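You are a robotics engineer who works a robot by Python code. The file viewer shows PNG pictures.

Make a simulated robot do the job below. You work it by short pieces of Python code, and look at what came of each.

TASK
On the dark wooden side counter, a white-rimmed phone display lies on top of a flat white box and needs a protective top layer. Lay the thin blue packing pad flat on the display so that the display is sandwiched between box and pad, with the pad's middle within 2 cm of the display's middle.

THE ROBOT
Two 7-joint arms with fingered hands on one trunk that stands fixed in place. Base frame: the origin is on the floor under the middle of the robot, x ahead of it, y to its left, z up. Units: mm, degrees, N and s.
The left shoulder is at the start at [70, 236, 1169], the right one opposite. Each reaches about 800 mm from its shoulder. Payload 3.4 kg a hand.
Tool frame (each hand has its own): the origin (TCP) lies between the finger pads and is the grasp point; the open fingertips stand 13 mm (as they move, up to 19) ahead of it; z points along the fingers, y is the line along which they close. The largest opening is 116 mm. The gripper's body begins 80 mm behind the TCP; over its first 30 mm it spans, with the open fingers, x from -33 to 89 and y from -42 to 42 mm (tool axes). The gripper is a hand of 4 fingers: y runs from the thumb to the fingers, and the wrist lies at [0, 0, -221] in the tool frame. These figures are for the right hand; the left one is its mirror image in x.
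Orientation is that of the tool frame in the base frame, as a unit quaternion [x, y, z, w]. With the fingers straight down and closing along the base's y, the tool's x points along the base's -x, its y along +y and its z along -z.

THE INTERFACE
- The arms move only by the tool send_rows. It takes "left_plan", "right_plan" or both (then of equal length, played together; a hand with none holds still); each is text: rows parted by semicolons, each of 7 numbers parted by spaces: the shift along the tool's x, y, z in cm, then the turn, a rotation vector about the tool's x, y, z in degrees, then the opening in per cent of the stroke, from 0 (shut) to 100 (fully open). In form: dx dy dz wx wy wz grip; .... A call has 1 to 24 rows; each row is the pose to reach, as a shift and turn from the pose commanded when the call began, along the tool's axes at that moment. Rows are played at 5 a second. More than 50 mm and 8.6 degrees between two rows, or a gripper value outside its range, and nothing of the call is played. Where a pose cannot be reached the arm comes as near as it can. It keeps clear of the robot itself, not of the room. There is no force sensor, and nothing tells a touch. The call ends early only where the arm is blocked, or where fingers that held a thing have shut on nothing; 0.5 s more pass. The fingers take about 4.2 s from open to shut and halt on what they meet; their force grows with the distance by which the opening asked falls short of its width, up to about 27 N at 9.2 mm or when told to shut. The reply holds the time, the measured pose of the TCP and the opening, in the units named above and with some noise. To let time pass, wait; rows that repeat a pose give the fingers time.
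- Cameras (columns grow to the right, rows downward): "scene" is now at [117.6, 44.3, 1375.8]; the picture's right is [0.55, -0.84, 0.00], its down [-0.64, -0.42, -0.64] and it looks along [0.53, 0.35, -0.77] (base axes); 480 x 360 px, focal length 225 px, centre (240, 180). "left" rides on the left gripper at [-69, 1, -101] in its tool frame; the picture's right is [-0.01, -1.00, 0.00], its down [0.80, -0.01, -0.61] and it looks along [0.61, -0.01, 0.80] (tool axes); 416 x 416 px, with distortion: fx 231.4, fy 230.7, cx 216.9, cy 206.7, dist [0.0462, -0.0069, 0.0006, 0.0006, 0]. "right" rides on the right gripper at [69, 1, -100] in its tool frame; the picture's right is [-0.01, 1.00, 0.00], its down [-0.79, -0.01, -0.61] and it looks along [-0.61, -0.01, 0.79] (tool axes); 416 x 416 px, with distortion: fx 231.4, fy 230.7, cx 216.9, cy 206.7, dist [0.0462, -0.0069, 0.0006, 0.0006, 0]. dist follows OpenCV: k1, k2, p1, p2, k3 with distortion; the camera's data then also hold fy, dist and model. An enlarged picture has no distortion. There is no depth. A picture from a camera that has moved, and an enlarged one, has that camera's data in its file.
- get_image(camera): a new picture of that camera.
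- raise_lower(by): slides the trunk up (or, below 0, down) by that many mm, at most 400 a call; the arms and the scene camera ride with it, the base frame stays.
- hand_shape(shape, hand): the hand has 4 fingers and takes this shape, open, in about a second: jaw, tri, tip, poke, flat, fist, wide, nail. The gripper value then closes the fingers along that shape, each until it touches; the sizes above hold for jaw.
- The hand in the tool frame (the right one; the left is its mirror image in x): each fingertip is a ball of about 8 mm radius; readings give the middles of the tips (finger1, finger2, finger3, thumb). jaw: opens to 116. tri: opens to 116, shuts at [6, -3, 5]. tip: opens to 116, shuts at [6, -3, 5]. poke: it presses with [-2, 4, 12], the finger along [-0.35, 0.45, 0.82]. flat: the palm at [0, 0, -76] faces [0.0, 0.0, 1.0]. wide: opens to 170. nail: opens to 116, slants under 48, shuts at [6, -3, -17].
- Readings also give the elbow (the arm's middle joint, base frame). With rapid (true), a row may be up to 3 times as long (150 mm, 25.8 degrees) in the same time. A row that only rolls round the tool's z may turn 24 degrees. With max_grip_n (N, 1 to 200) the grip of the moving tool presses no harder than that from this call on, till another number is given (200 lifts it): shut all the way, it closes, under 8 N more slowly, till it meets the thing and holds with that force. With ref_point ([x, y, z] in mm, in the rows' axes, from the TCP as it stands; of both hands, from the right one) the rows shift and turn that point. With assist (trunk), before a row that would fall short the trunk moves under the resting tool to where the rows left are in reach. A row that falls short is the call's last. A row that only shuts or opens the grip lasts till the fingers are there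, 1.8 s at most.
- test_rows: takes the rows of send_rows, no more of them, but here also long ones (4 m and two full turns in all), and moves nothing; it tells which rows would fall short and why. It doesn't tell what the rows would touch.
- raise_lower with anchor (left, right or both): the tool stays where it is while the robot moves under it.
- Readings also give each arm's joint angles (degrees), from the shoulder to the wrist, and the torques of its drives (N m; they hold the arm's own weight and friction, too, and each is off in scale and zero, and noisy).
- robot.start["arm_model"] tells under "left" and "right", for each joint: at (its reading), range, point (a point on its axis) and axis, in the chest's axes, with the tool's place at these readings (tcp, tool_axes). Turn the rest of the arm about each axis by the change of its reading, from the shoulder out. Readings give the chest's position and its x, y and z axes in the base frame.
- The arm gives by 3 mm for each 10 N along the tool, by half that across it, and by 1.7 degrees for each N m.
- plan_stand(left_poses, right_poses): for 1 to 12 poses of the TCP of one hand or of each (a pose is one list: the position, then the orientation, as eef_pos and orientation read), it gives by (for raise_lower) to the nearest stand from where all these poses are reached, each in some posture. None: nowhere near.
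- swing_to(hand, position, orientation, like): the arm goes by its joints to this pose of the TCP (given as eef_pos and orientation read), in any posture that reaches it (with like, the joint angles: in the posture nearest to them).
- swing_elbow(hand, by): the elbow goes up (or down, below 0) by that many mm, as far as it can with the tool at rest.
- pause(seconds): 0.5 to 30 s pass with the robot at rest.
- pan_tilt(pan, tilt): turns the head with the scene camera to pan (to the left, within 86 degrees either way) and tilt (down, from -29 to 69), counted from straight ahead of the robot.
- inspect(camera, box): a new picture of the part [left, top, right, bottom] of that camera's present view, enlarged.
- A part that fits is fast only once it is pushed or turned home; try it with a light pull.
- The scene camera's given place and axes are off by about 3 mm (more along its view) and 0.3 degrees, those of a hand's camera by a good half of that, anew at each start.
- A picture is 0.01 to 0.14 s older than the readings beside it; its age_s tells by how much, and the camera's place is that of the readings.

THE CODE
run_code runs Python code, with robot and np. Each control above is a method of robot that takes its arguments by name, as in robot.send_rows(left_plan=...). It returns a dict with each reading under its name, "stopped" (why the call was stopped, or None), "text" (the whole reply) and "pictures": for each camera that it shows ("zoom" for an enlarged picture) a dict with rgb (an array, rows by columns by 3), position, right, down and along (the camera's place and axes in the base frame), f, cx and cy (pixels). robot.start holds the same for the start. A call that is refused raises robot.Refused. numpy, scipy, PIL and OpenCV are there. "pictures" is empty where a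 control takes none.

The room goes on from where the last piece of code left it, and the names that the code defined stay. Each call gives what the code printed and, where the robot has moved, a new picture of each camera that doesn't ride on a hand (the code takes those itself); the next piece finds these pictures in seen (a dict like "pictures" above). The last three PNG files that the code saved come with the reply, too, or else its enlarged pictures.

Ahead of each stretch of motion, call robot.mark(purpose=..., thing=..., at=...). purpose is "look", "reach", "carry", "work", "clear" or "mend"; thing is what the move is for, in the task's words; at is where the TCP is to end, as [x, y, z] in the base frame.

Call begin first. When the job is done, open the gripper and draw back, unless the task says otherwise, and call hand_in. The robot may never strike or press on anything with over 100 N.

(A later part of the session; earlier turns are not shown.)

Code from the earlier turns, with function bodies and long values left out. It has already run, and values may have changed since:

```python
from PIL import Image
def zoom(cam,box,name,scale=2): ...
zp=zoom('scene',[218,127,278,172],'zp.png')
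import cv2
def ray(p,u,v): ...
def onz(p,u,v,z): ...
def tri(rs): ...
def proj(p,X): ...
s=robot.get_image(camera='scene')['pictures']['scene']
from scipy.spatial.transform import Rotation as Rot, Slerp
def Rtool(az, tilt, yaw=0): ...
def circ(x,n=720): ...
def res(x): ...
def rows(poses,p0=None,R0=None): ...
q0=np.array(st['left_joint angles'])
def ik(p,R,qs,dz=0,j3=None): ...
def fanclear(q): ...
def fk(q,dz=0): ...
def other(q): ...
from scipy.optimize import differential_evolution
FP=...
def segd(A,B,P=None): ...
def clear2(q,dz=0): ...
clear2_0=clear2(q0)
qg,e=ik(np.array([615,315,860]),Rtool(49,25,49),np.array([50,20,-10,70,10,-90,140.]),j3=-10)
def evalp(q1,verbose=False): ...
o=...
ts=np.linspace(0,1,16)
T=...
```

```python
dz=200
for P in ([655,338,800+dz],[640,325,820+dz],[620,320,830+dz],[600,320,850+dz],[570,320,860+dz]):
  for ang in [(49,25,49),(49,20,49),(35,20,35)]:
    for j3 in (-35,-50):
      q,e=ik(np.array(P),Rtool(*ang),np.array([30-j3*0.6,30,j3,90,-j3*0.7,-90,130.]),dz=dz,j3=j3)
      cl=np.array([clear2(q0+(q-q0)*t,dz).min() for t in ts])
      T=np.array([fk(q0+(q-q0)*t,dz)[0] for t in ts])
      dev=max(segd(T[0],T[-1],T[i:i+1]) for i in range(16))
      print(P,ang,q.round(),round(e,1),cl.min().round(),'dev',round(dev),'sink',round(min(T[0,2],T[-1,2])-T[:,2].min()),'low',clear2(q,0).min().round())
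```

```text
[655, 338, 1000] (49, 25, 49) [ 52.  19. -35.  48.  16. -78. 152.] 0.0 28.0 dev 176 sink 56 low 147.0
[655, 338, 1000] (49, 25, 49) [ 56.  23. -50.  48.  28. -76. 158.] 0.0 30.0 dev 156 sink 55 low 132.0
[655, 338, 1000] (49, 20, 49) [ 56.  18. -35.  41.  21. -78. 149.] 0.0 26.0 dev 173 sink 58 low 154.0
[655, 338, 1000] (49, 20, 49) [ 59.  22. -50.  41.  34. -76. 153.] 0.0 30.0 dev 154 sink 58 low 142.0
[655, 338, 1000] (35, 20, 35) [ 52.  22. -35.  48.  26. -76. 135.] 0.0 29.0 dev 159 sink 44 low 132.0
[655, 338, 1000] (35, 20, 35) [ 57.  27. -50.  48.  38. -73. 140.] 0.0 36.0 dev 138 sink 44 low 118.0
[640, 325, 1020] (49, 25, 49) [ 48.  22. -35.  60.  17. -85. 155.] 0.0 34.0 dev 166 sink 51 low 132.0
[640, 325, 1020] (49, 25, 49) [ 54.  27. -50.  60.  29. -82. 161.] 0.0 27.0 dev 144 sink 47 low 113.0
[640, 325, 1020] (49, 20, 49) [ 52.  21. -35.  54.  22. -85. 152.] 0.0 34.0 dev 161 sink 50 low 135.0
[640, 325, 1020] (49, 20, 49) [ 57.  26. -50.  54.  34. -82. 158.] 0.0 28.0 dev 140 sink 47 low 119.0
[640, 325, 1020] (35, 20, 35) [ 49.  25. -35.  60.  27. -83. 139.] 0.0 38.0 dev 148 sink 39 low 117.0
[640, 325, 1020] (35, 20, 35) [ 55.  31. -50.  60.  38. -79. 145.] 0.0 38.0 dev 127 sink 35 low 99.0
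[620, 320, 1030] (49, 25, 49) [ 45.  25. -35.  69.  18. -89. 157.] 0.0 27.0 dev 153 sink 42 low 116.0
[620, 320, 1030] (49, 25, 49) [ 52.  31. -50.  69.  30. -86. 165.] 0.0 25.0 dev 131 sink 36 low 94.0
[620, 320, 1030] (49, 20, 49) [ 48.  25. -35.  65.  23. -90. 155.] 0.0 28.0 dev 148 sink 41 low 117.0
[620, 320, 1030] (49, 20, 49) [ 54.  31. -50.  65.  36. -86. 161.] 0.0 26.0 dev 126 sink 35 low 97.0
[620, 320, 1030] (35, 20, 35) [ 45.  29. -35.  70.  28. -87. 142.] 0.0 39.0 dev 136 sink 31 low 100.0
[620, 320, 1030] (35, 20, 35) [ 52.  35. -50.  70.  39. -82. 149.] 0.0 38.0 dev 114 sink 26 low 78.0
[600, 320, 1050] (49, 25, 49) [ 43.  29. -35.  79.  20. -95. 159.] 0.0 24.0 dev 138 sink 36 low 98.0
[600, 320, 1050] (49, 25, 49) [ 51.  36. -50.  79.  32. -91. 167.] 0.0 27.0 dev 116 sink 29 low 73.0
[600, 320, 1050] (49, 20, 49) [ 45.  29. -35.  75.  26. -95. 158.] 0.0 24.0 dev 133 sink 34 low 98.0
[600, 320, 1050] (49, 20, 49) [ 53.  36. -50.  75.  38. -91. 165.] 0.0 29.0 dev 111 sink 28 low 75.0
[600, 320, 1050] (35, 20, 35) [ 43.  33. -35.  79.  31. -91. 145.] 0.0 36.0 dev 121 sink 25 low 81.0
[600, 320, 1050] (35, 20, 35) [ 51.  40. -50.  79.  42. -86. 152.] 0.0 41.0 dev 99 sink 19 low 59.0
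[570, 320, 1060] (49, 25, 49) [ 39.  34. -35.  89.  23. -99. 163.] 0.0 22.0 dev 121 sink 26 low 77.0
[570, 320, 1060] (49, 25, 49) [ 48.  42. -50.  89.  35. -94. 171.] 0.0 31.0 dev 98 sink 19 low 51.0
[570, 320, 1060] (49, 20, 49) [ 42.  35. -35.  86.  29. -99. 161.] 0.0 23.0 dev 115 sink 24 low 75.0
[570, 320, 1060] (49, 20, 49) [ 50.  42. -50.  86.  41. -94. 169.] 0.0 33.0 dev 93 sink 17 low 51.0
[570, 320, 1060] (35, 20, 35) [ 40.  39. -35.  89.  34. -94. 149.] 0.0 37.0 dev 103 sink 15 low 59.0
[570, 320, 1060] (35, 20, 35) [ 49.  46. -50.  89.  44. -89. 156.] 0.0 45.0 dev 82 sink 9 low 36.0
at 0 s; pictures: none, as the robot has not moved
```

```python
Pg=np.array([632,324,1038.]);Rg=Rtool(35,20,35)
q,e=ik(Pg,Rg,np.array([50,30,-42,66,33,-85,143.]),dz=200,j3=-42)
T=np.array([fk(q0+(q-q0)*t,200)[0] for t in ts])
print(q,e,min(clear2(q0+(q-q0)*t,200).min() for t in ts),T[-1,2]-T[:,2].min())
def show(r):
    print({k:r[k] for k in r if k.startswith('left') or k in('stopped','time_s','chest position','right_eef_pos')})
robot.mark(purpose='reach',thing='thin blue packing pad',at=[663,347,770])
r=robot.raise_lower(by=200);show(r)
r=robot.swing_to(hand='left',position=Pg.tolist(),orientation=Rot.from_matrix(Rg).as_quat().tolist(),like=q.tolist());show(r)
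print(r['text'][:300])
l1=robot.get_image(camera='left')['pictures']['left']
Image.fromarray(l1['rgb']).resize((832,832),Image.LANCZOS).save('l1.png')
```

```text
[ 51.1  30.4 -42.   65.6  33.5 -84.4 143.5] 2.3844032777462592e-06 40.464413955026686 34.73764151534738
{'stopped': None, 'time_s': 3.3, 'left_eef_pos': [324.8, 472.4, 1239.3], 'left_orientation': [0.0, 1.0, -0.001, -0.002], 'left_opening': 115.9, 'left_shape': 'jaw', 'left_fingertips': [[-18.8, 66.0, 4.6], [19.2, 66.3, 4.5], [19.3, -65.7, 5.5], [-19.0, -66.0, 5.8]], 'left_joint angles': [-43.6, 75.9, 68.0, 115.7, 90.7, -115.5, 103.8], 'left_joint torques': [3.4, 5.57, 4.06, 0.44, -0.07, 0.01, 0.07], 'left_elbow': [46.9, 508.4, 1329.1], 'right_eef_pos': [502.8, 13.8, 1166.4], 'chest position': [3.0, 1.5, 1368.2]}
{'stopped': None, 'time_s': 6.8, 'left_eef_pos': [631.1, 323.4, 1037.9], 'left_orientation': [-0.294, 0.94, 0.052, 0.165], 'left_opening': 115.9, 'left_shape': 'jaw', 'left_fingertips': [[-18.8, 66.0, 4.6], [19.2, 66.3, 4.5], [19.3, -65.7, 5.5], [-19.0, -66.0, 5.8]], 'left_joint angles': [49.7, 29.9, -39.7, 67.1, 31.8, -85.6, 143.0], 'left_joint torques': [10.31, 2.03, 2.94, 4.22, -0.41, 0.14, 0.07], 'left_elbow': [273.6, 356.1, 1227.6], 'right_eef_pos': [502.5, 12.2, 1166.4], 'chest position': [4.6, 0.8, 1369.3]}
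time_s: 6.8
left_eef_pos: [631.1, 323.4, 1037.9]
left_orientation: [-0.294, 0.94, 0.052, 0.165]
left_opening: 115.9
left_shape: jaw
left_fingertips: [[-18.8, 66.0, 4.6], [19.2, 66.3, 4.5], [19.3, -65.7, 5.5], [-19.0, -66.0, 5.8]]
left_joint angles: [49.7, 29.9, -39.7, 67.1, 31.8, -85.6, 143.0]
left_
at 7 s; pictures: scene, l1.png
```

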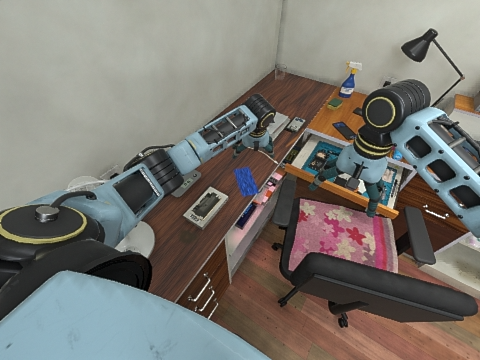

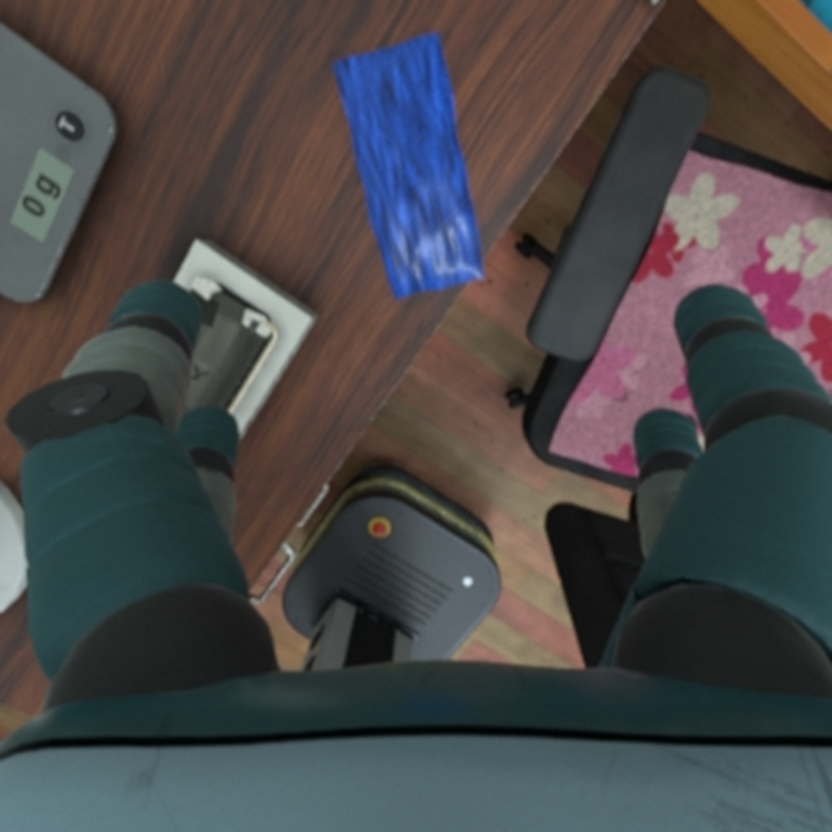

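```python
state={'p':Pg.copy(),'R':Rg.copy()}
za=zoom('left',[130,5,285,160],'za.png')
s1=seen['scene']
uv=proj(s1,[700,389,754]);print(uv)
zs1=zoom('scene',[uv[0]-28,uv[1]-21,uv[0]+28,uv[1]+21],'zs1.png')
za2=zoom('left',[180,95,255,170],'za2.png')
```

```text
za.png 625.4 233.0 536.6 (416, 416, 3)
[246. 181.]
zs1.png 1926.7 188.6 171.4 (360, 480, 3)
za2.png 1285.9 204.5 618.3 (416, 416, 3)
at 7 s; pictures: za.png, zs1.png, za2.png
```

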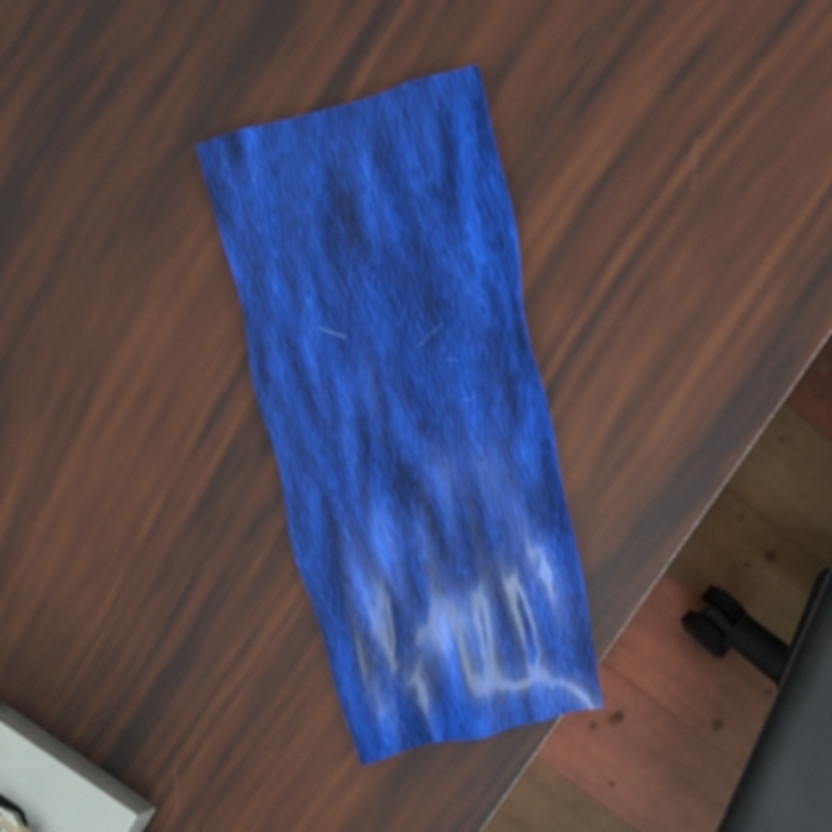

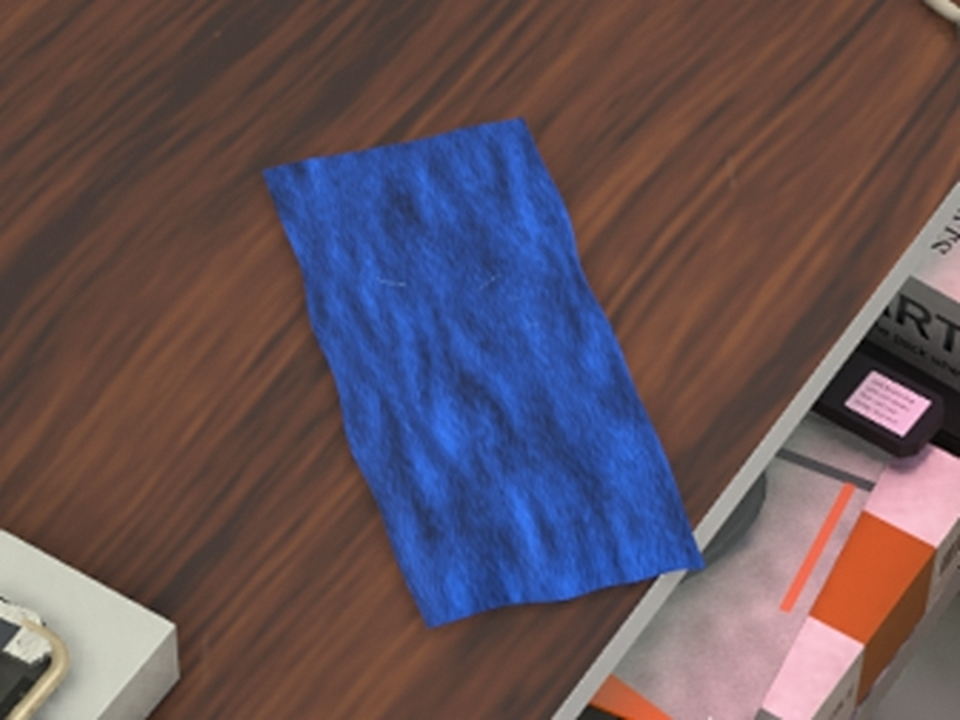

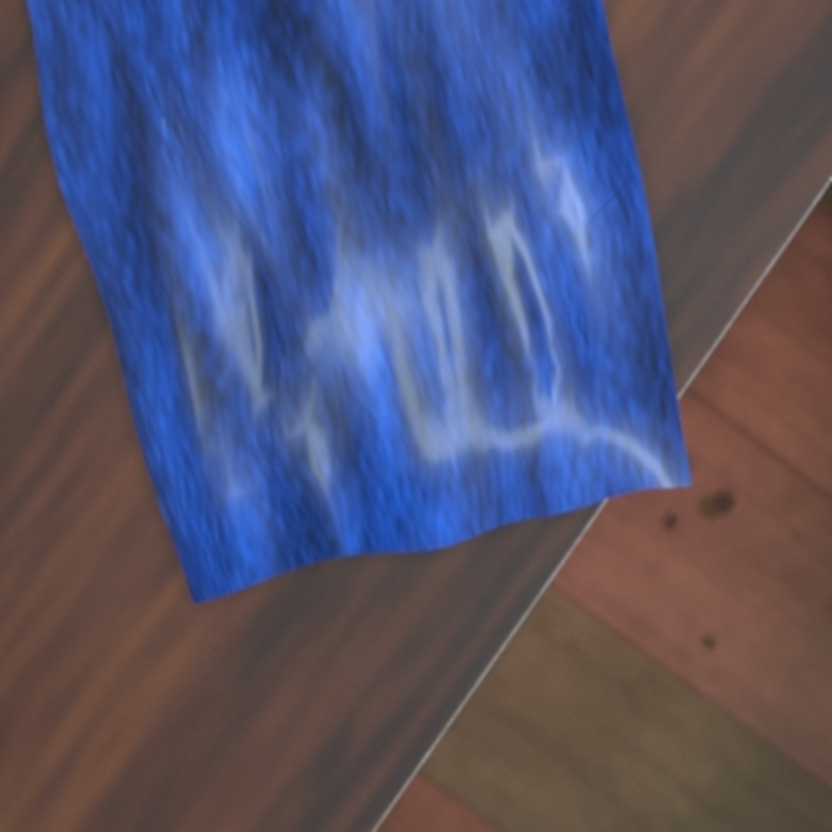

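```python
A=[(234,179),(514,128),(718,560),(416,619),(388,287),(357,282),(470,291),(135,600)]
B=[(196,145),(478,65),(604,708),(364,765),(346,338),(319,328),(420,345),(137,815)]
C=[(262,171),(524,118),(705,568),(429,628),(405,285),(379,279),(479,288),(176,626)]
for a_,b_,c_ in zip(A,B,C):
    X,e=tri([ray(zp,a_[0]/2,a_[1]/2),ray(za,b_[0]/2,b_[1]/2)]);X2,e2=tri([ray(zs1,c_[0]/2,c_[1]/2),ray(za,b_[0]/2,b_[1]/2)])
    print(X,np.array(e),X2,np.array(e2))
from scipy.ndimage import map_coordinates,gaussian_filter
def projN(p,X):
    v=X-p['position']; z=v@p['along']; x=v@p['right']/z; y=v@p['down']/z
    if 'dist' in p:
        k1,k2,p1,p2,k3=p['dist']; r2=x*x+y*y; s=1+k1*r2+k2*r2*r2
        x,y=x*s+2*p1*x*y+p2*(r2+2*x*x), y*s+p1*(r2+2*y*y)+2*p2*x*y
    return p['cx']+p['f']*x,p['cy']+p.get('fy',p['f'])*y
def ortho(p,x0,x1,y0,y1,z,res=0.5):
    xs=np.arange(x0,x1,res);ys=np.arange(y1,y0,-res)
    X,Y=np.meshgrid(xs,ys);u,v=projN(p,np.stack([X,Y,X*0+z],-1))
    return cv2.remap(p['rgb'],(u-0.5).astype('f4'),(v-0.5).astype('f4'),cv2.INTER_CUBIC)
def sweep(p1,p2,box,zs):
    for z in zs:
        I=[ortho(p,*box,z).astype(float).mean(2) for p in (p1,p2)]
        I=[gaussian_filter(i,1.5)-gaussian_filter(i,10) for i in I]
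        m=cv2.matchTemplate(I[0].astype('f4'),I[1][10:-10,10:-10].astype('f4'),cv2.TM_CCOEFF_NORMED)
        k=np.unravel_index(m.argmax(),m.shape);print(z,round(float(m[10,10]),2),round(float(m.max()),2),(np.array(k)-10)*0.5)
sweep(zp,za,(620,680,420,470),range(748,759,2))
sweep(zp,za,(680,720,370,410),range(748,759,2))
```

```text
[730.9 483.4 748.6] [1.7 1.7] [731.  484.4 746.6] [1.3 1.3]
[791.5 431.8 747.1] [1. 1.] [792.6 432.6 743.5] [0.9 0.9]
[676.6 302.6 750. ] [0. 0.] [676.5 302.9 748.5] [0.5 0.5]
[619.3 353.4 750.8] [0.5 0.5] [619.  353.8 749.5] [0. 0.]
[715.2 423.7 750.4] [1.1 1.1] [715.3 424.3 748.9] [0.7 0.7]
[712.9 431.6 750.1] [0.9 0.9] [712.9 431.7 749.2] [0.9 0.9]
[726.3 405.5 749.6] [1.1 1.1] [726.2 406.2 748.3] [0.5 0.5]
[570.2 399.7 774.3] [0.8 0.8] [569.9 400.  773.3] [0.7 0.7]
748 0.15 0.96 [2.  1.5]
750 -0.21 0.98 [2.5 0.5]
752 -0.35 0.97 [ 3.5 -2. ]
754 -0.36 0.96 [ 4. -3.]
756 -0.3 0.97 [ 5. -5.]
758 -0.17 0.83 [ 5. -5.]
748 0.43 0.95 [0.5 2.5]
750 0.7 0.96 [1. 1.]
752 0.82 0.95 [ 2. -1.]
754 0.73 0.95 [ 3.  -2.5]
756 0.5 0.94 [ 3.5 -4. ]
758 0.19 0.91 [ 4. -5.]
at 7 s; pictures: none, as the robot has not moved
```

```python
print(clear2(np.array(r['left_joint angles']),0))
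r=robot.raise_lower(by=-200);show(r)
state['p']=Pg-[0,0,200]
l2=robot.get_image(camera='left')['pictures']['left']
Image.fromarray(l2['rgb']).resize((832,832),Image.LANCZOS).save('l2.png')
zb2=zoom('left',[90,0,310,220],'zb2.png')
```

```text
[ 96.5 106.5 148.2 316.8 311.7]
{'stopped': None, 'time_s': 9.5, 'left_eef_pos': [631.8, 323.9, 839.2], 'left_orientation': [-0.294, 0.94, 0.052, 0.165], 'left_opening': 115.9, 'left_shape': 'jaw', 'left_fingertips': [[-18.8, 66.0, 4.6], [19.2, 66.3, 4.5], [19.3, -65.7, 5.5], [-19.0, -66.0, 5.8]], 'left_joint angles': [49.9, 29.9, -39.8, 67.1, 32.0, -85.7, 143.0], 'left_joint torques': [10.77, 1.42, 3.02, 3.82, -0.53, 0.22, -0.01], 'left_elbow': [274.9, 356.2, 1027.7], 'right_eef_pos': [503.2, 12.3, 967.4], 'chest position': [4.9, 0.9, 1167.7]}
zb2.png 442.2 239.4 387.5 (416, 416, 3)
at 9 s; pictures: scene, l2.png, zb2.png
```

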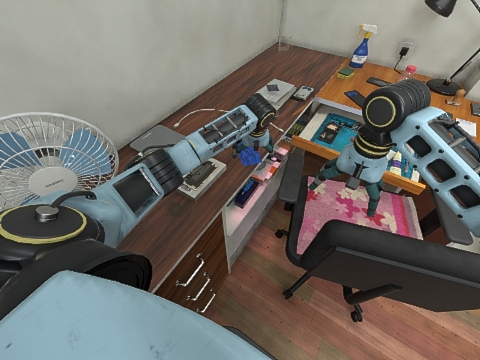

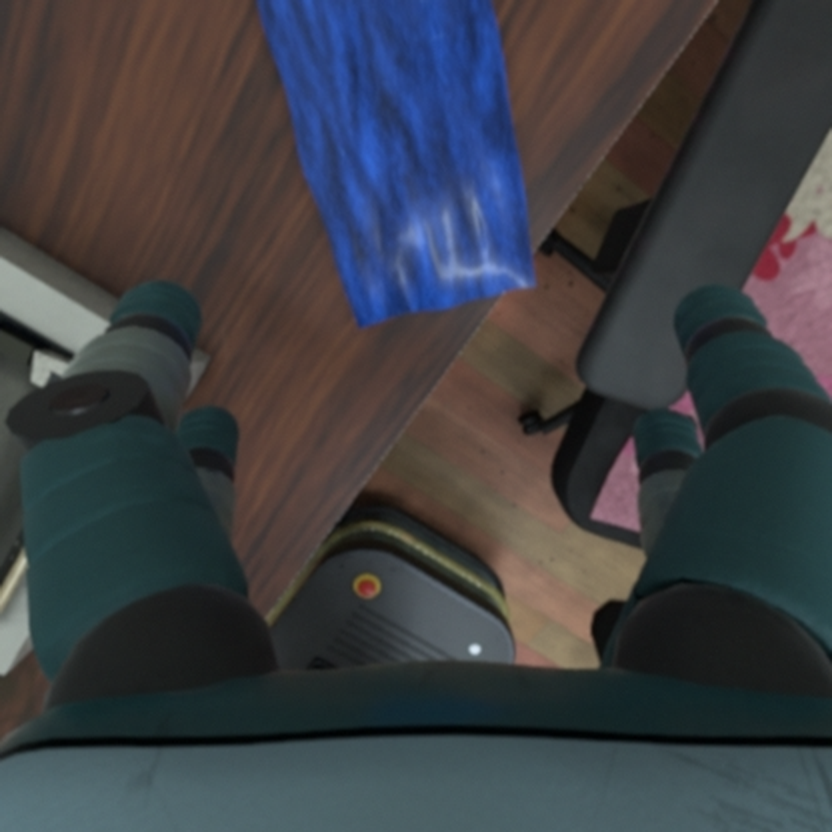

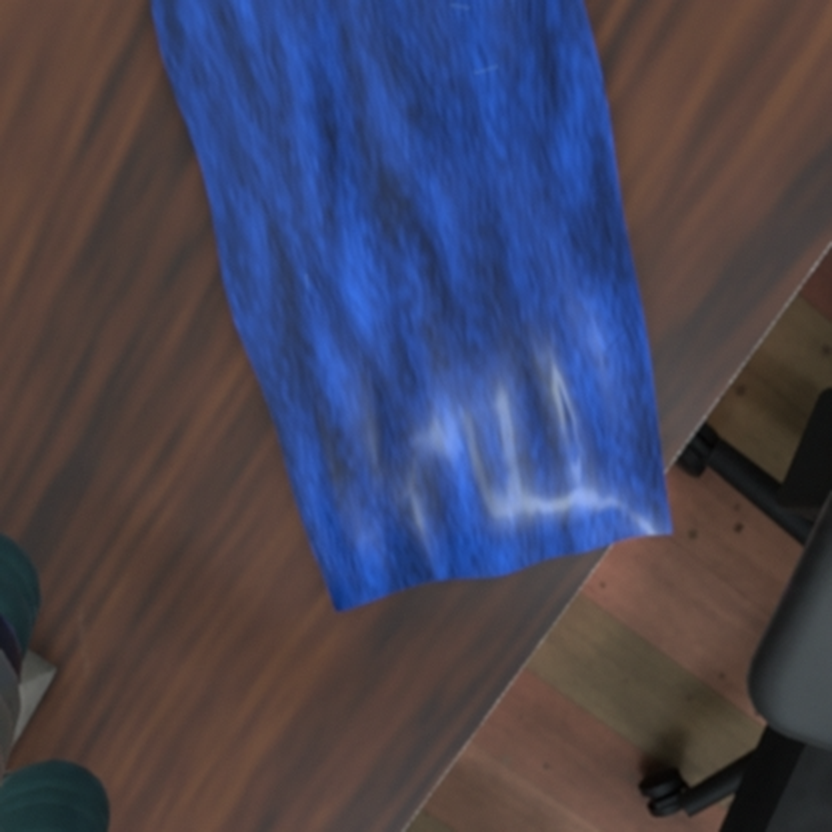

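```python
for a_,b_ in [((338,612),(364,765)),((672,534),(604,708)),((608,548),(560,716)),((665,472),(598,662))]:
    print(tri([ray(zb2,a_[0]/2,a_[1]/2),ray(za,b_[0]/2,b_[1]/2)]),onz(zb2,a_[0]/2,a_[1]/2,751))
state['g']=100
def interp(p1,R1,g1,n,start=None,ease=True):
    p0,R0,g0=start if start is not None else (state['p'],state['R'],state['g'])
    sl=Slerp([0,1],Rot.from_matrix([R0,R1]));out=[]
    for i in range(1,n+1):
        t=i/n;s_=(3*t*t-2*t**3)*0.6+0.4*t if ease else t
        out.append((np.array(p0)+(np.array(p1)-p0)*s_,sl(s_).as_matrix(),g0+(g1-g0)*t))
    return out
def go(poses,**kw):
    r=robot.send_rows(left_plan=rows(poses),**kw)
    state.update(p=np.array(poses[-1][0]),R=poses[-1][1],g=poses[-1][2])
    show(r);print('cmd',state['p'],'err',np.array(r['left_eef_pos'])-state['p'],Rot.from_matrix(Rot.from_quat(r['left_orientation']).as_matrix()@state['R'].T).as_rotvec(degrees=True))
    print('tips',tips(r).round(1).tolist())
    return r
def tips(r):
    return np.array(r['left_eef_pos'])+np.array(r['left_fingertips'])@Rot.from_quat(r['left_orientation']).as_matrix().T
def hand(name):
    p=robot.get_image(camera='left')['pictures']['left']
    Image.fromarray(p['rgb']).resize((832,832),Image.LANCZOS).save(name);return p
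u=np.array([np.cos(np.radians(48.6)),np.sin(np.radians(48.6)),0])
pinch=np.array([648,328,751.])+28*u
Rp=Rtool(48.6,25,48.6)
def tcp_for(tipmid,R,zt): return np.array(tipmid)-R@np.array([19,0,zt])
Pd=tcp_for(pinch+[0,0,8],Rp,11);print(Pd)
path=interp(Pd+[0,0,10],Rp,37,14)
print(robot.test_rows(left_plan=rows(path+[(tcp_for(pinch+[0,0,4],Rp,5),Rp,0)]))['text'])
```

```text
(array([619.8, 353.1, 759.4]), [np.float64(0.5265352874270163), np.float64(0.5265352874269793)]) [618. 353. 751.]
(array([675.5, 303.6, 762.8]), [np.float64(0.5688539059351246), np.float64(0.5688539059351594)]) [676.1 301.1 751. ]
(array([665.6, 313.3, 765.7]), [np.float64(0.8459590063688334), np.float64(0.845959006368634)]) [665.3 311.  751. ]
(array([685.1, 312.4, 758.6]), [np.float64(0.9076791928184219), np.float64(0.9076791928184572)]) [685.4 310.7 751. ]
[674.8 358.4 777. ]
every row is in reach
left fingertips at the last pose, as now bent (base frame): [[640.0, 418.0, 771.0], [617.0, 393.0, 755.0], [716.0, 305.0, 755.0], [739.0, 331.0, 771.0]]
at 9 s; pictures: scene
```

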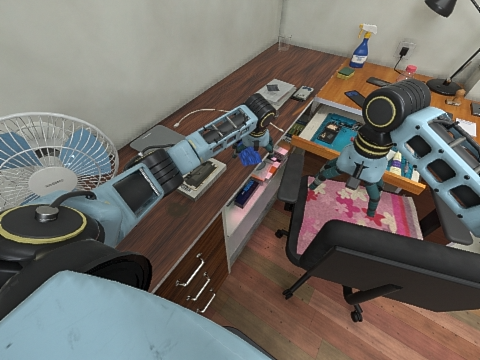

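```python
robot.mark(purpose='reach',thing='thin blue packing pad',at=Pd.round().tolist())
r=go(interp(Pd+[-0.5,-0.5,15],Rp,37,14))
l3=hand('l3.png')
uv=proj(s,pinch+[0,0,10]);zs3=zoom('scene',[uv[0]-32,uv[1]-28,uv[0]+32,uv[1]+20],'zs3.png')
```

```text
{'stopped': None, 'time_s': 12.8, 'left_eef_pos': [674.6, 358.0, 791.0], 'left_orientation': [-0.401, 0.891, 0.086, 0.197], 'left_opening': 41.0, 'left_shape': 'jaw', 'left_fingertips': [[-18.6, 29.5, 4.6], [18.6, 29.1, 5.1], [19.7, -29.5, 3.9], [-18.9, -27.9, 3.9]], 'left_joint angles': [58.7, 17.6, -41.9, 34.3, 22.3, -69.8, 149.8], 'left_joint torques': [11.34, 1.55, 1.56, 4.38, -0.53, 0.22, 0.07], 'left_elbow': [309.1, 298.5, 1048.1], 'right_eef_pos': [502.9, 13.4, 968.0], "left joints allow a turn about the tool's z of": [330.0, -20.0], 'chest position': [4.2, 1.4, 1169.7]}
cmd [674.3 357.9 792. ] err [ 0.3  0.1 -1. ] [-0.3 -0.1 -0.2]
tips [[665.0, 391.7, 794.5], [643.1, 366.3, 778.4], [685.9, 326.2, 779.3], [707.9, 353.5, 795.5]]
zs3.png 1685.9 154.5 383.2 (360, 480, 3)
at 13 s; pictures: scene, l3.png, zs3.png
```

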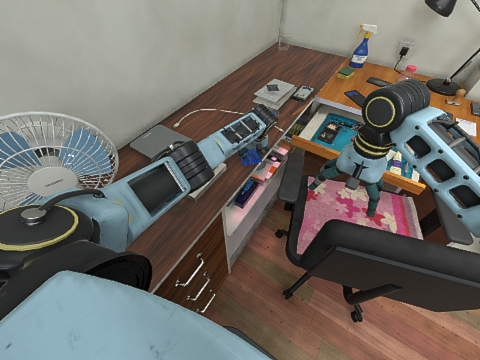

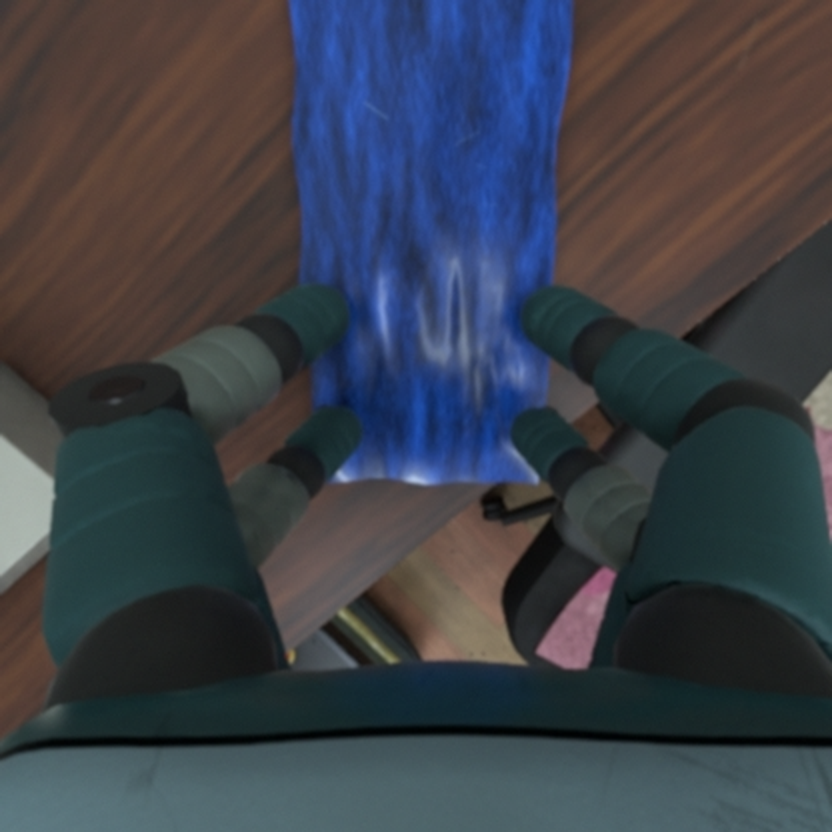

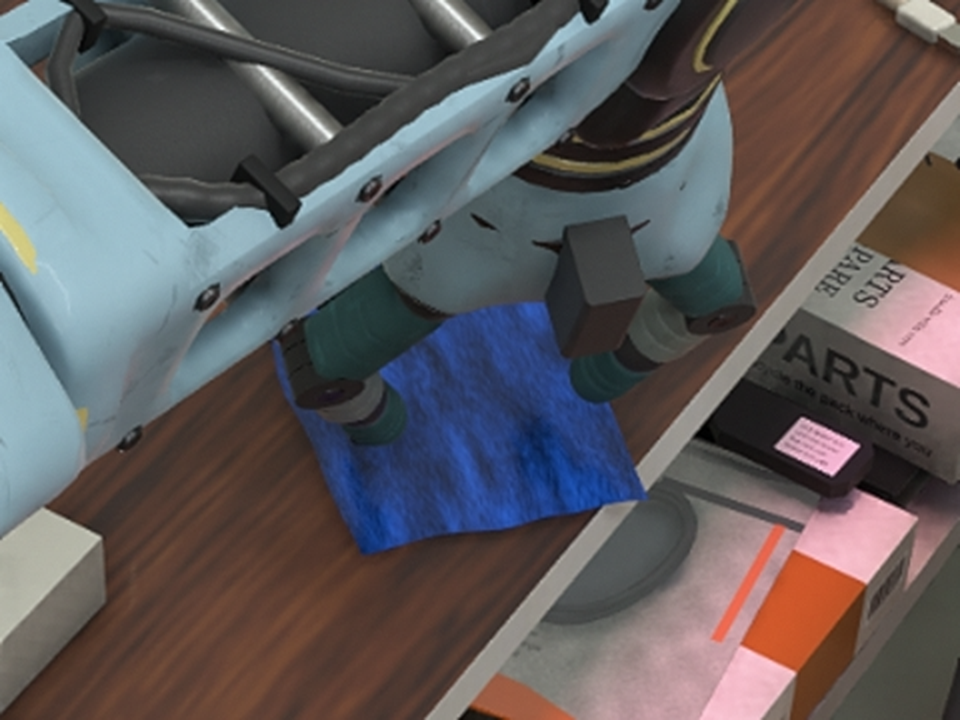

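```python
from PIL import ImageDraw
def overlay(p,pts,name,rad=8,scale=2):
    im=Image.fromarray(p['rgb']);im=im.resize((im.width*scale,im.height*scale),Image.LANCZOS);d=ImageDraw.Draw(im)
    for X in pts:
        uv=proj(p,X)*scale;rr=rad*p['f']*scale/((np.array(X)-p['position'])@p['along'])
        d.ellipse([uv[0]-rr,uv[1]-rr,uv[0]+rr,uv[1]+rr],outline='red')
    im.save(name)
overlay(zs3,tips(r),'o1.png');overlay(l3,tips(r),'o2.png')
print(tri([ray(zs3,646/2,499/2),ray(l3,540/2,483/2)]),onz(l3,270,241.5,751),onz(zs3,323,249.5,751),onz(zs3,182.5,277,751))
for a_,b_ in [((388,119),(388,287)),((365,102),(357,282)),((457,145),(470,291))]:
    print(tri([ray(l3,a_[0]/2,a_[1]/2),ray(zp,b_[0]/2,b_[1]/2)]),onz(l3,a_[0]/2,a_[1]/2,751))
sweep(l3,za,(670,730,360,430),range(744,762,3))
```

```text
(array([675.5, 301.8, 751.9]), [np.float64(1.1373093388372615), np.float64(1.137309338837023)]) [676.1 300.4 751. ] [675.2 302.8 751. ] [619.4 353.1 751. ]
(array([714.2, 422.8, 751.8]), [np.float64(0.8831951850981615), np.float64(0.883195185098338)]) [714.1 423.9 751. ]
(array([712. , 430.8, 751.3]), [np.float64(0.7945558170781916), np.float64(0.7945558170783737)]) [711.9 431.7 751. ]
(array([725.7, 404.5, 750.4]), [np.float64(0.48164035574788383), np.float64(0.481640355748001)]) [725.4 404.8 751. ]
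744 0.81 0.82 [ 1. -1.]
747 0.83 0.84 [ 1. -1.]
750 0.84 0.86 [ 1.  -0.5]
753 0.85 0.88 [ 1.  -0.5]
756 0.85 0.88 [ 1.  -0.5]
759 0.83 0.87 [ 1.  -0.5]
at 13 s; pictures: o1.png, o2.png
```

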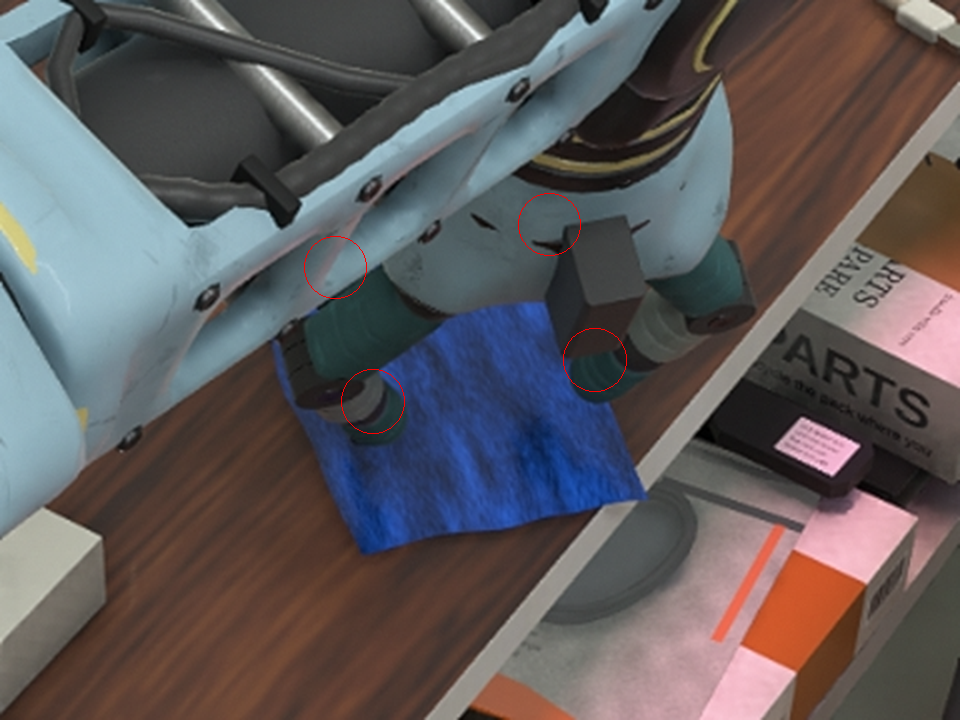

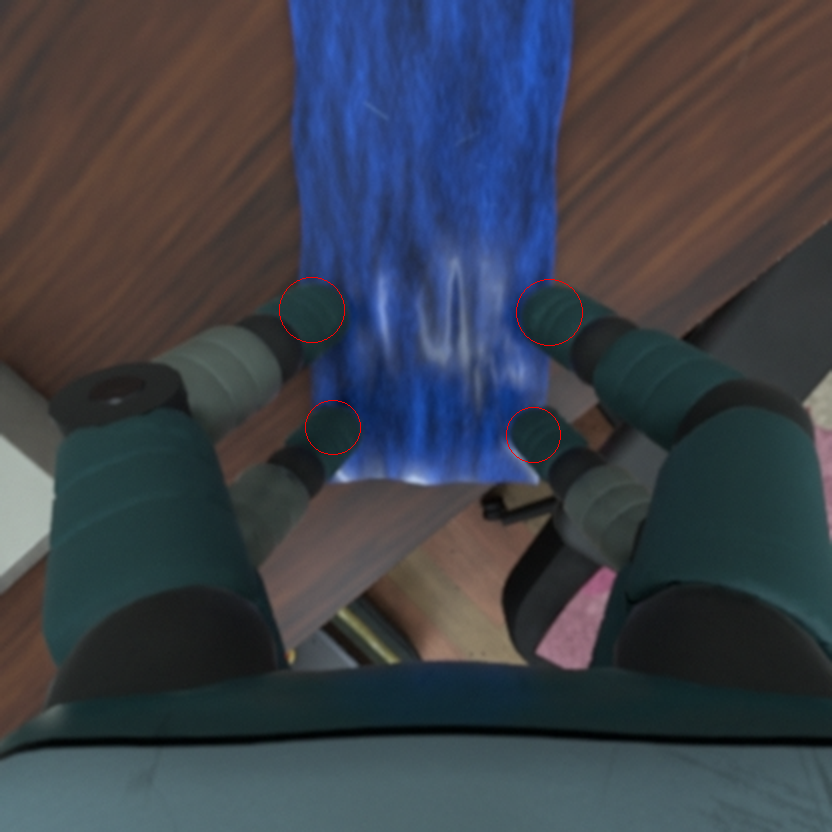

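```python
Pd=np.array([675.5,359.5,770.5])
robot.mark(purpose='reach',thing='thin blue packing pad',at=Pd.tolist())
r=go(interp(Pd,Rp,37,4))
l4=hand('l4.png')
uv=proj(s,pinch+[0,0,10]);zs4=zoom('scene',[uv[0]-32,uv[1]-28,uv[0]+32,uv[1]+20],'zs4.png')
```

```text
{'stopped': None, 'time_s': 14.2, 'left_eef_pos': [676.9, 359.1, 780.3], 'left_orientation': [-0.4, 0.891, 0.088, 0.196], 'left_opening': 43.6, 'left_shape': 'jaw', 'left_fingertips': [[-18.6, 29.5, 4.6], [19.1, 30.8, 4.6], [19.7, -29.5, 3.9], [-18.3, -29.5, 4.4]], 'left_joint angles': [62.7, 12.6, -41.8, 20.6, 22.0, -62.9, 147.0], 'left_joint torques': [3.6, -1.11, 0.97, -0.45, 1.34, -0.27, 0.06], 'left_elbow': [320.1, 278.1, 1065.0], 'right_eef_pos': [500.6, 11.7, 966.6], "left joints allow a turn about the tool's z of": [320.0, -20.0], 'chest position': [-0.2, -0.2, 1169.4]}
cmd [675.5 359.5 770.5] err [ 1.4 -0.4  9.8] [-0.1  0.1 -0.2]
tips [[667.4, 392.8, 783.9], [643.6, 368.1, 768.1], [688.1, 327.4, 768.5], [711.2, 353.3, 784.0]]
zs4.png 1685.9 154.5 383.2 (360, 480, 3)
at 14 s; pictures: scene, l4.png, zs4.png
```

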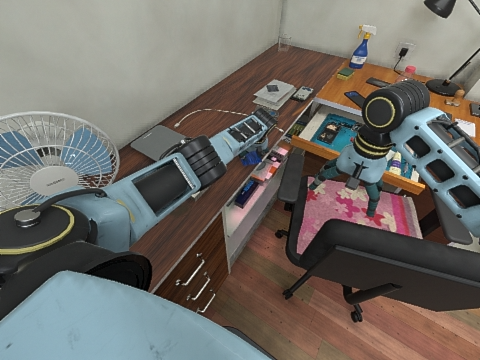

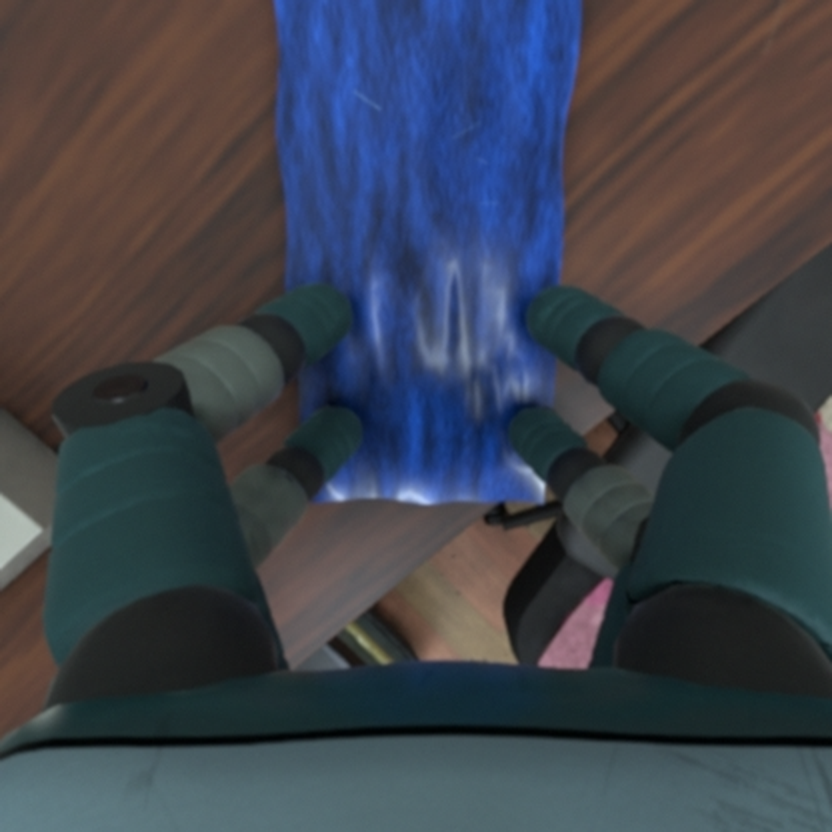

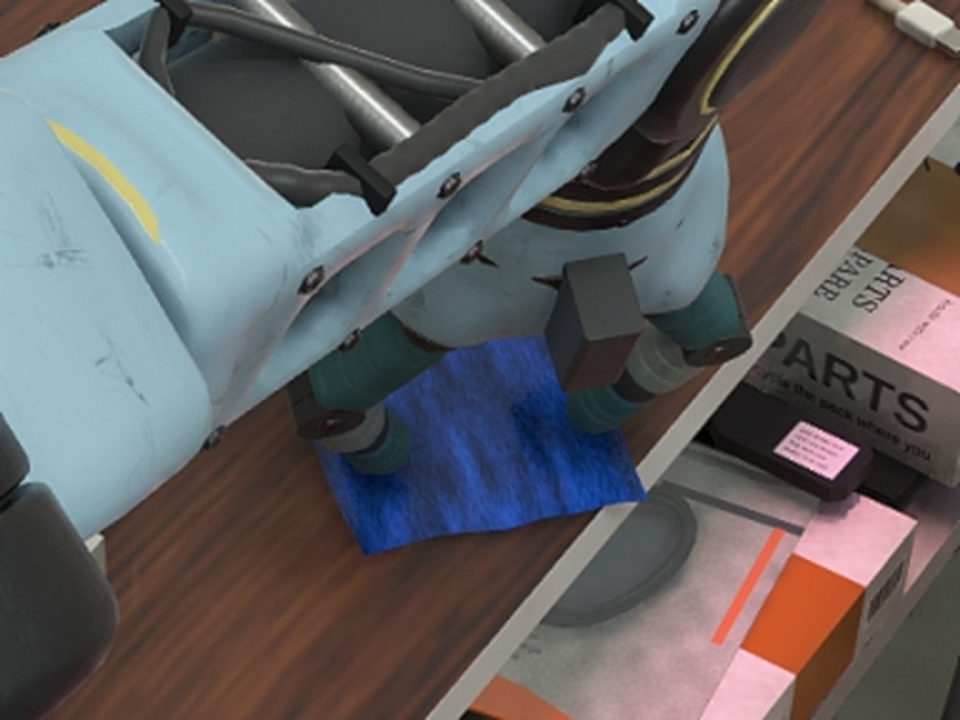

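```python
rr=robot.get_image(camera='left');print(rr['text'])
qn=np.array(r['left_joint angles'])
def jac(q):
    p,R,_=fk(q);J=np.zeros((6,7))
    for i in range(7):
        d=np.zeros(7);d[i]=0.01;p2,R2,_=fk(q+d)
        J[:3,i]=(p2-p)/1000/np.radians(0.01);J[3:,i]=Rot.from_matrix(R2@R.T).as_rotvec()/np.radians(0.01)
    return J
tau0=np.array([11.34, 1.55, 1.56, 4.38, -0.53, 0.22, 0.07])
J=jac(qn);dt=np.array(r['left_joint torques'])-tau0
F=np.linalg.lstsq(J[:3].T,-dt,rcond=None)[0];print('F',F,'res',(J[:3].T@F+dt))
print(fk(qn)[0],fk(np.array([58.7, 17.6, -41.9, 34.3, 22.3, -69.8, 149.8]))[0])
print(l3['position'],l4['position'],zs3['position'],zs4['position'],zs3['along']*1000,zs4['along']*1000)
for z in (745,751,760):
    print(z,[onz(l4,a/2,b/2,z) for a,b in [(546,501),(380,109),(355,92),(455,138),(273,0),(582,0)]])
zl4=zoom('left',[130,130,310,310],'zl4.png')
uv=proj(s,pinch+[0,0,5]);zs5=zoom('scene',[uv[0]-20,uv[1]-15,uv[0]+20,uv[1]+15],'zs5.png')
rg=robot.get_image(camera='right')['pictures']['right'];Image.fromarray(rg['rgb']).resize((832,832),Image.LANCZOS).save('rg.png')
```

```text
taken
F [ 2.2  2.3 12.7] res [ 0.8 -0.6 -0.3 -1.8  0.5  0.5 -0. ]
[675.8 357.5 778.3] [671.8 356.1 794.1]
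[686.8 372.6 910.1] [689.  374.1 899.1] [ 119.3   43.2 1376.6] [ 115.8   41.4 1377.2] [ 533.8  349.1 -770.2] [ 535.8  350.2 -768.3]
745 [array([676.2, 297.8, 745. ]), array([715.5, 427.4, 745. ]), array([712.9, 435.3, 745. ]), array([727.2, 407.3, 745. ]), array([710.8, 465.8, 745. ]), array([775.4, 409.8, 745. ])]
751 [array([676.7, 300.7, 751. ]), array([714.4, 425.4, 751. ]), array([712. , 432.9, 751. ]), array([725.7, 406. , 751. ]), array([710. , 462.3, 751. ]), array([772.1, 408.4, 751. ])]
760 [array([677.4, 305.2, 760. ]), array([712.9, 422.2, 760. ]), array([710.6, 429.3, 760. ]), array([723.5, 404.1, 760. ]), array([708.7, 456.9, 760. ]), array([767. , 406.3, 760. ])]
zl4.png 537.3 200.9 177.7 (416, 416, 3)
zs5.png 2697.4 104.4 446.4 (360, 480, 3)
at 14 s; pictures: zl4.png, zs5.png, rg.png
```

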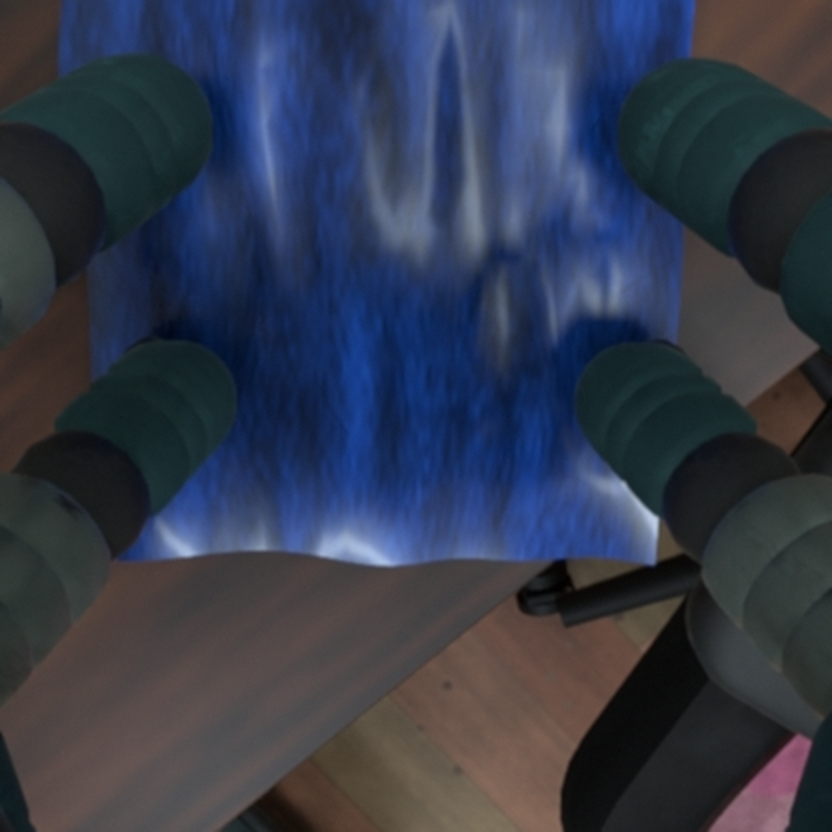

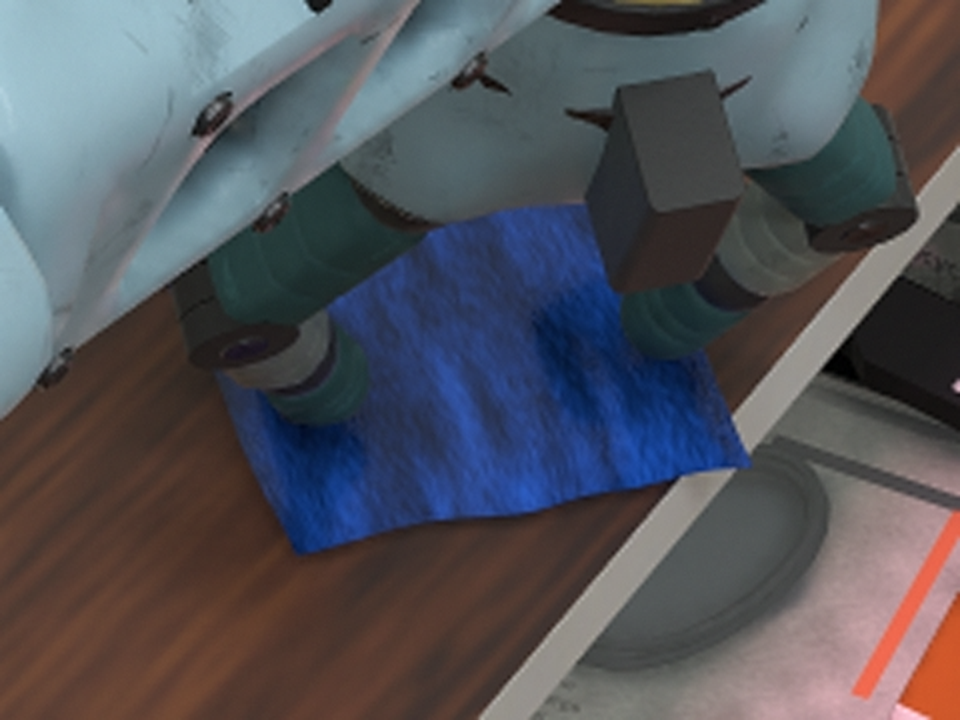

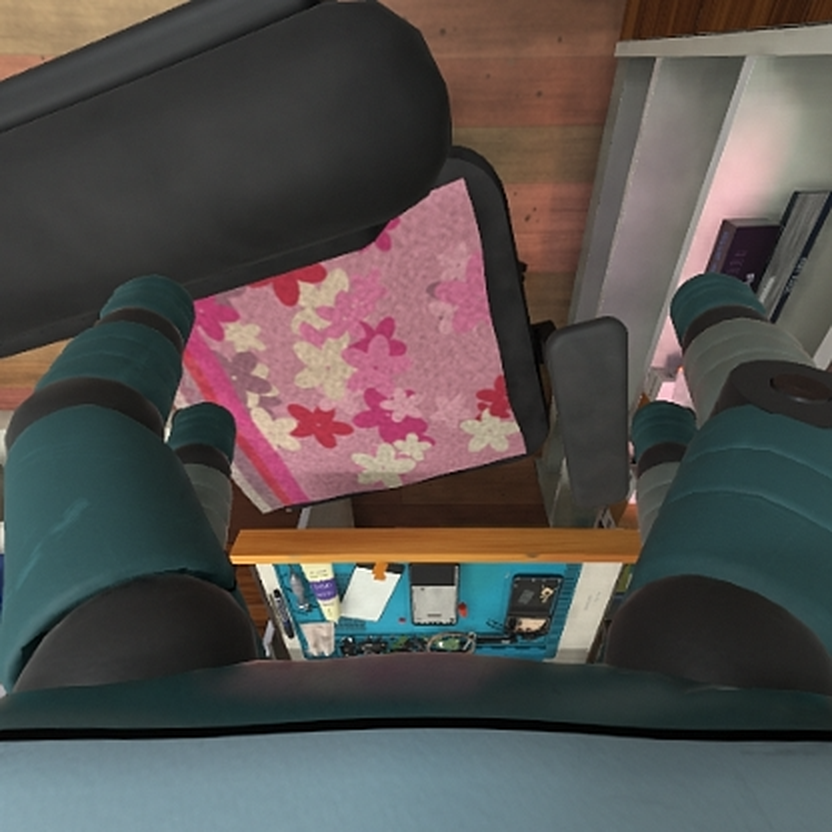

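```python
Pd=np.array([675.5,359.5,775.0])
robot.mark(purpose='reach',thing='thin blue packing pad',at=Pd.tolist())
path=[(Pd,Rp,g) for g in np.linspace(33,0,9)]
r=go(path)
l5=hand('l5.png')
uv=proj(s,pinch+[0,0,10]);zs5=zoom('scene',[uv[0]-32,uv[1]-28,uv[0]+32,uv[1]+20],'zs5.png')
```

```text
{'stopped': None, 'time_s': 25.2, 'left_eef_pos': [676.3, 360.1, 777.6], 'left_orientation': [-0.402, 0.89, 0.087, 0.195], 'left_opening': 0.9, 'left_shape': 'jaw', 'left_fingertips': [[-19.4, 5.4, 4.4], [18.2, 5.3, 0.1], [19.0, -3.6, 2.5], [-19.5, -4.4, 3.2]], 'left_joint angles': [61.3, 13.9, -41.8, 23.9, 21.9, -64.1, 147.8], 'left_joint torques': [10.58, 0.07, 1.11, 2.95, -0.08, 0.2, 0.04], 'left_elbow': [317.3, 282.2, 1059.1], 'right_eef_pos': [501.7, 12.1, 967.8], "left joints allow a turn about the tool's z of": [320.0, -20.0], 'chest position': [3.2, 1.2, 1169.1]}
cmd [675.5 359.5 775. ] err [0.8 0.6 2.6] [-0.3  0.1 -0. ]
tips [[685.1, 378.3, 781.7], [661.4, 351.2, 769.9], [668.3, 345.5, 767.4], [692.2, 371.5, 782.8]]
zs5.png 1685.9 154.5 383.2 (360, 480, 3)
at 25 s; pictures: scene, l5.png, zs5.png
```

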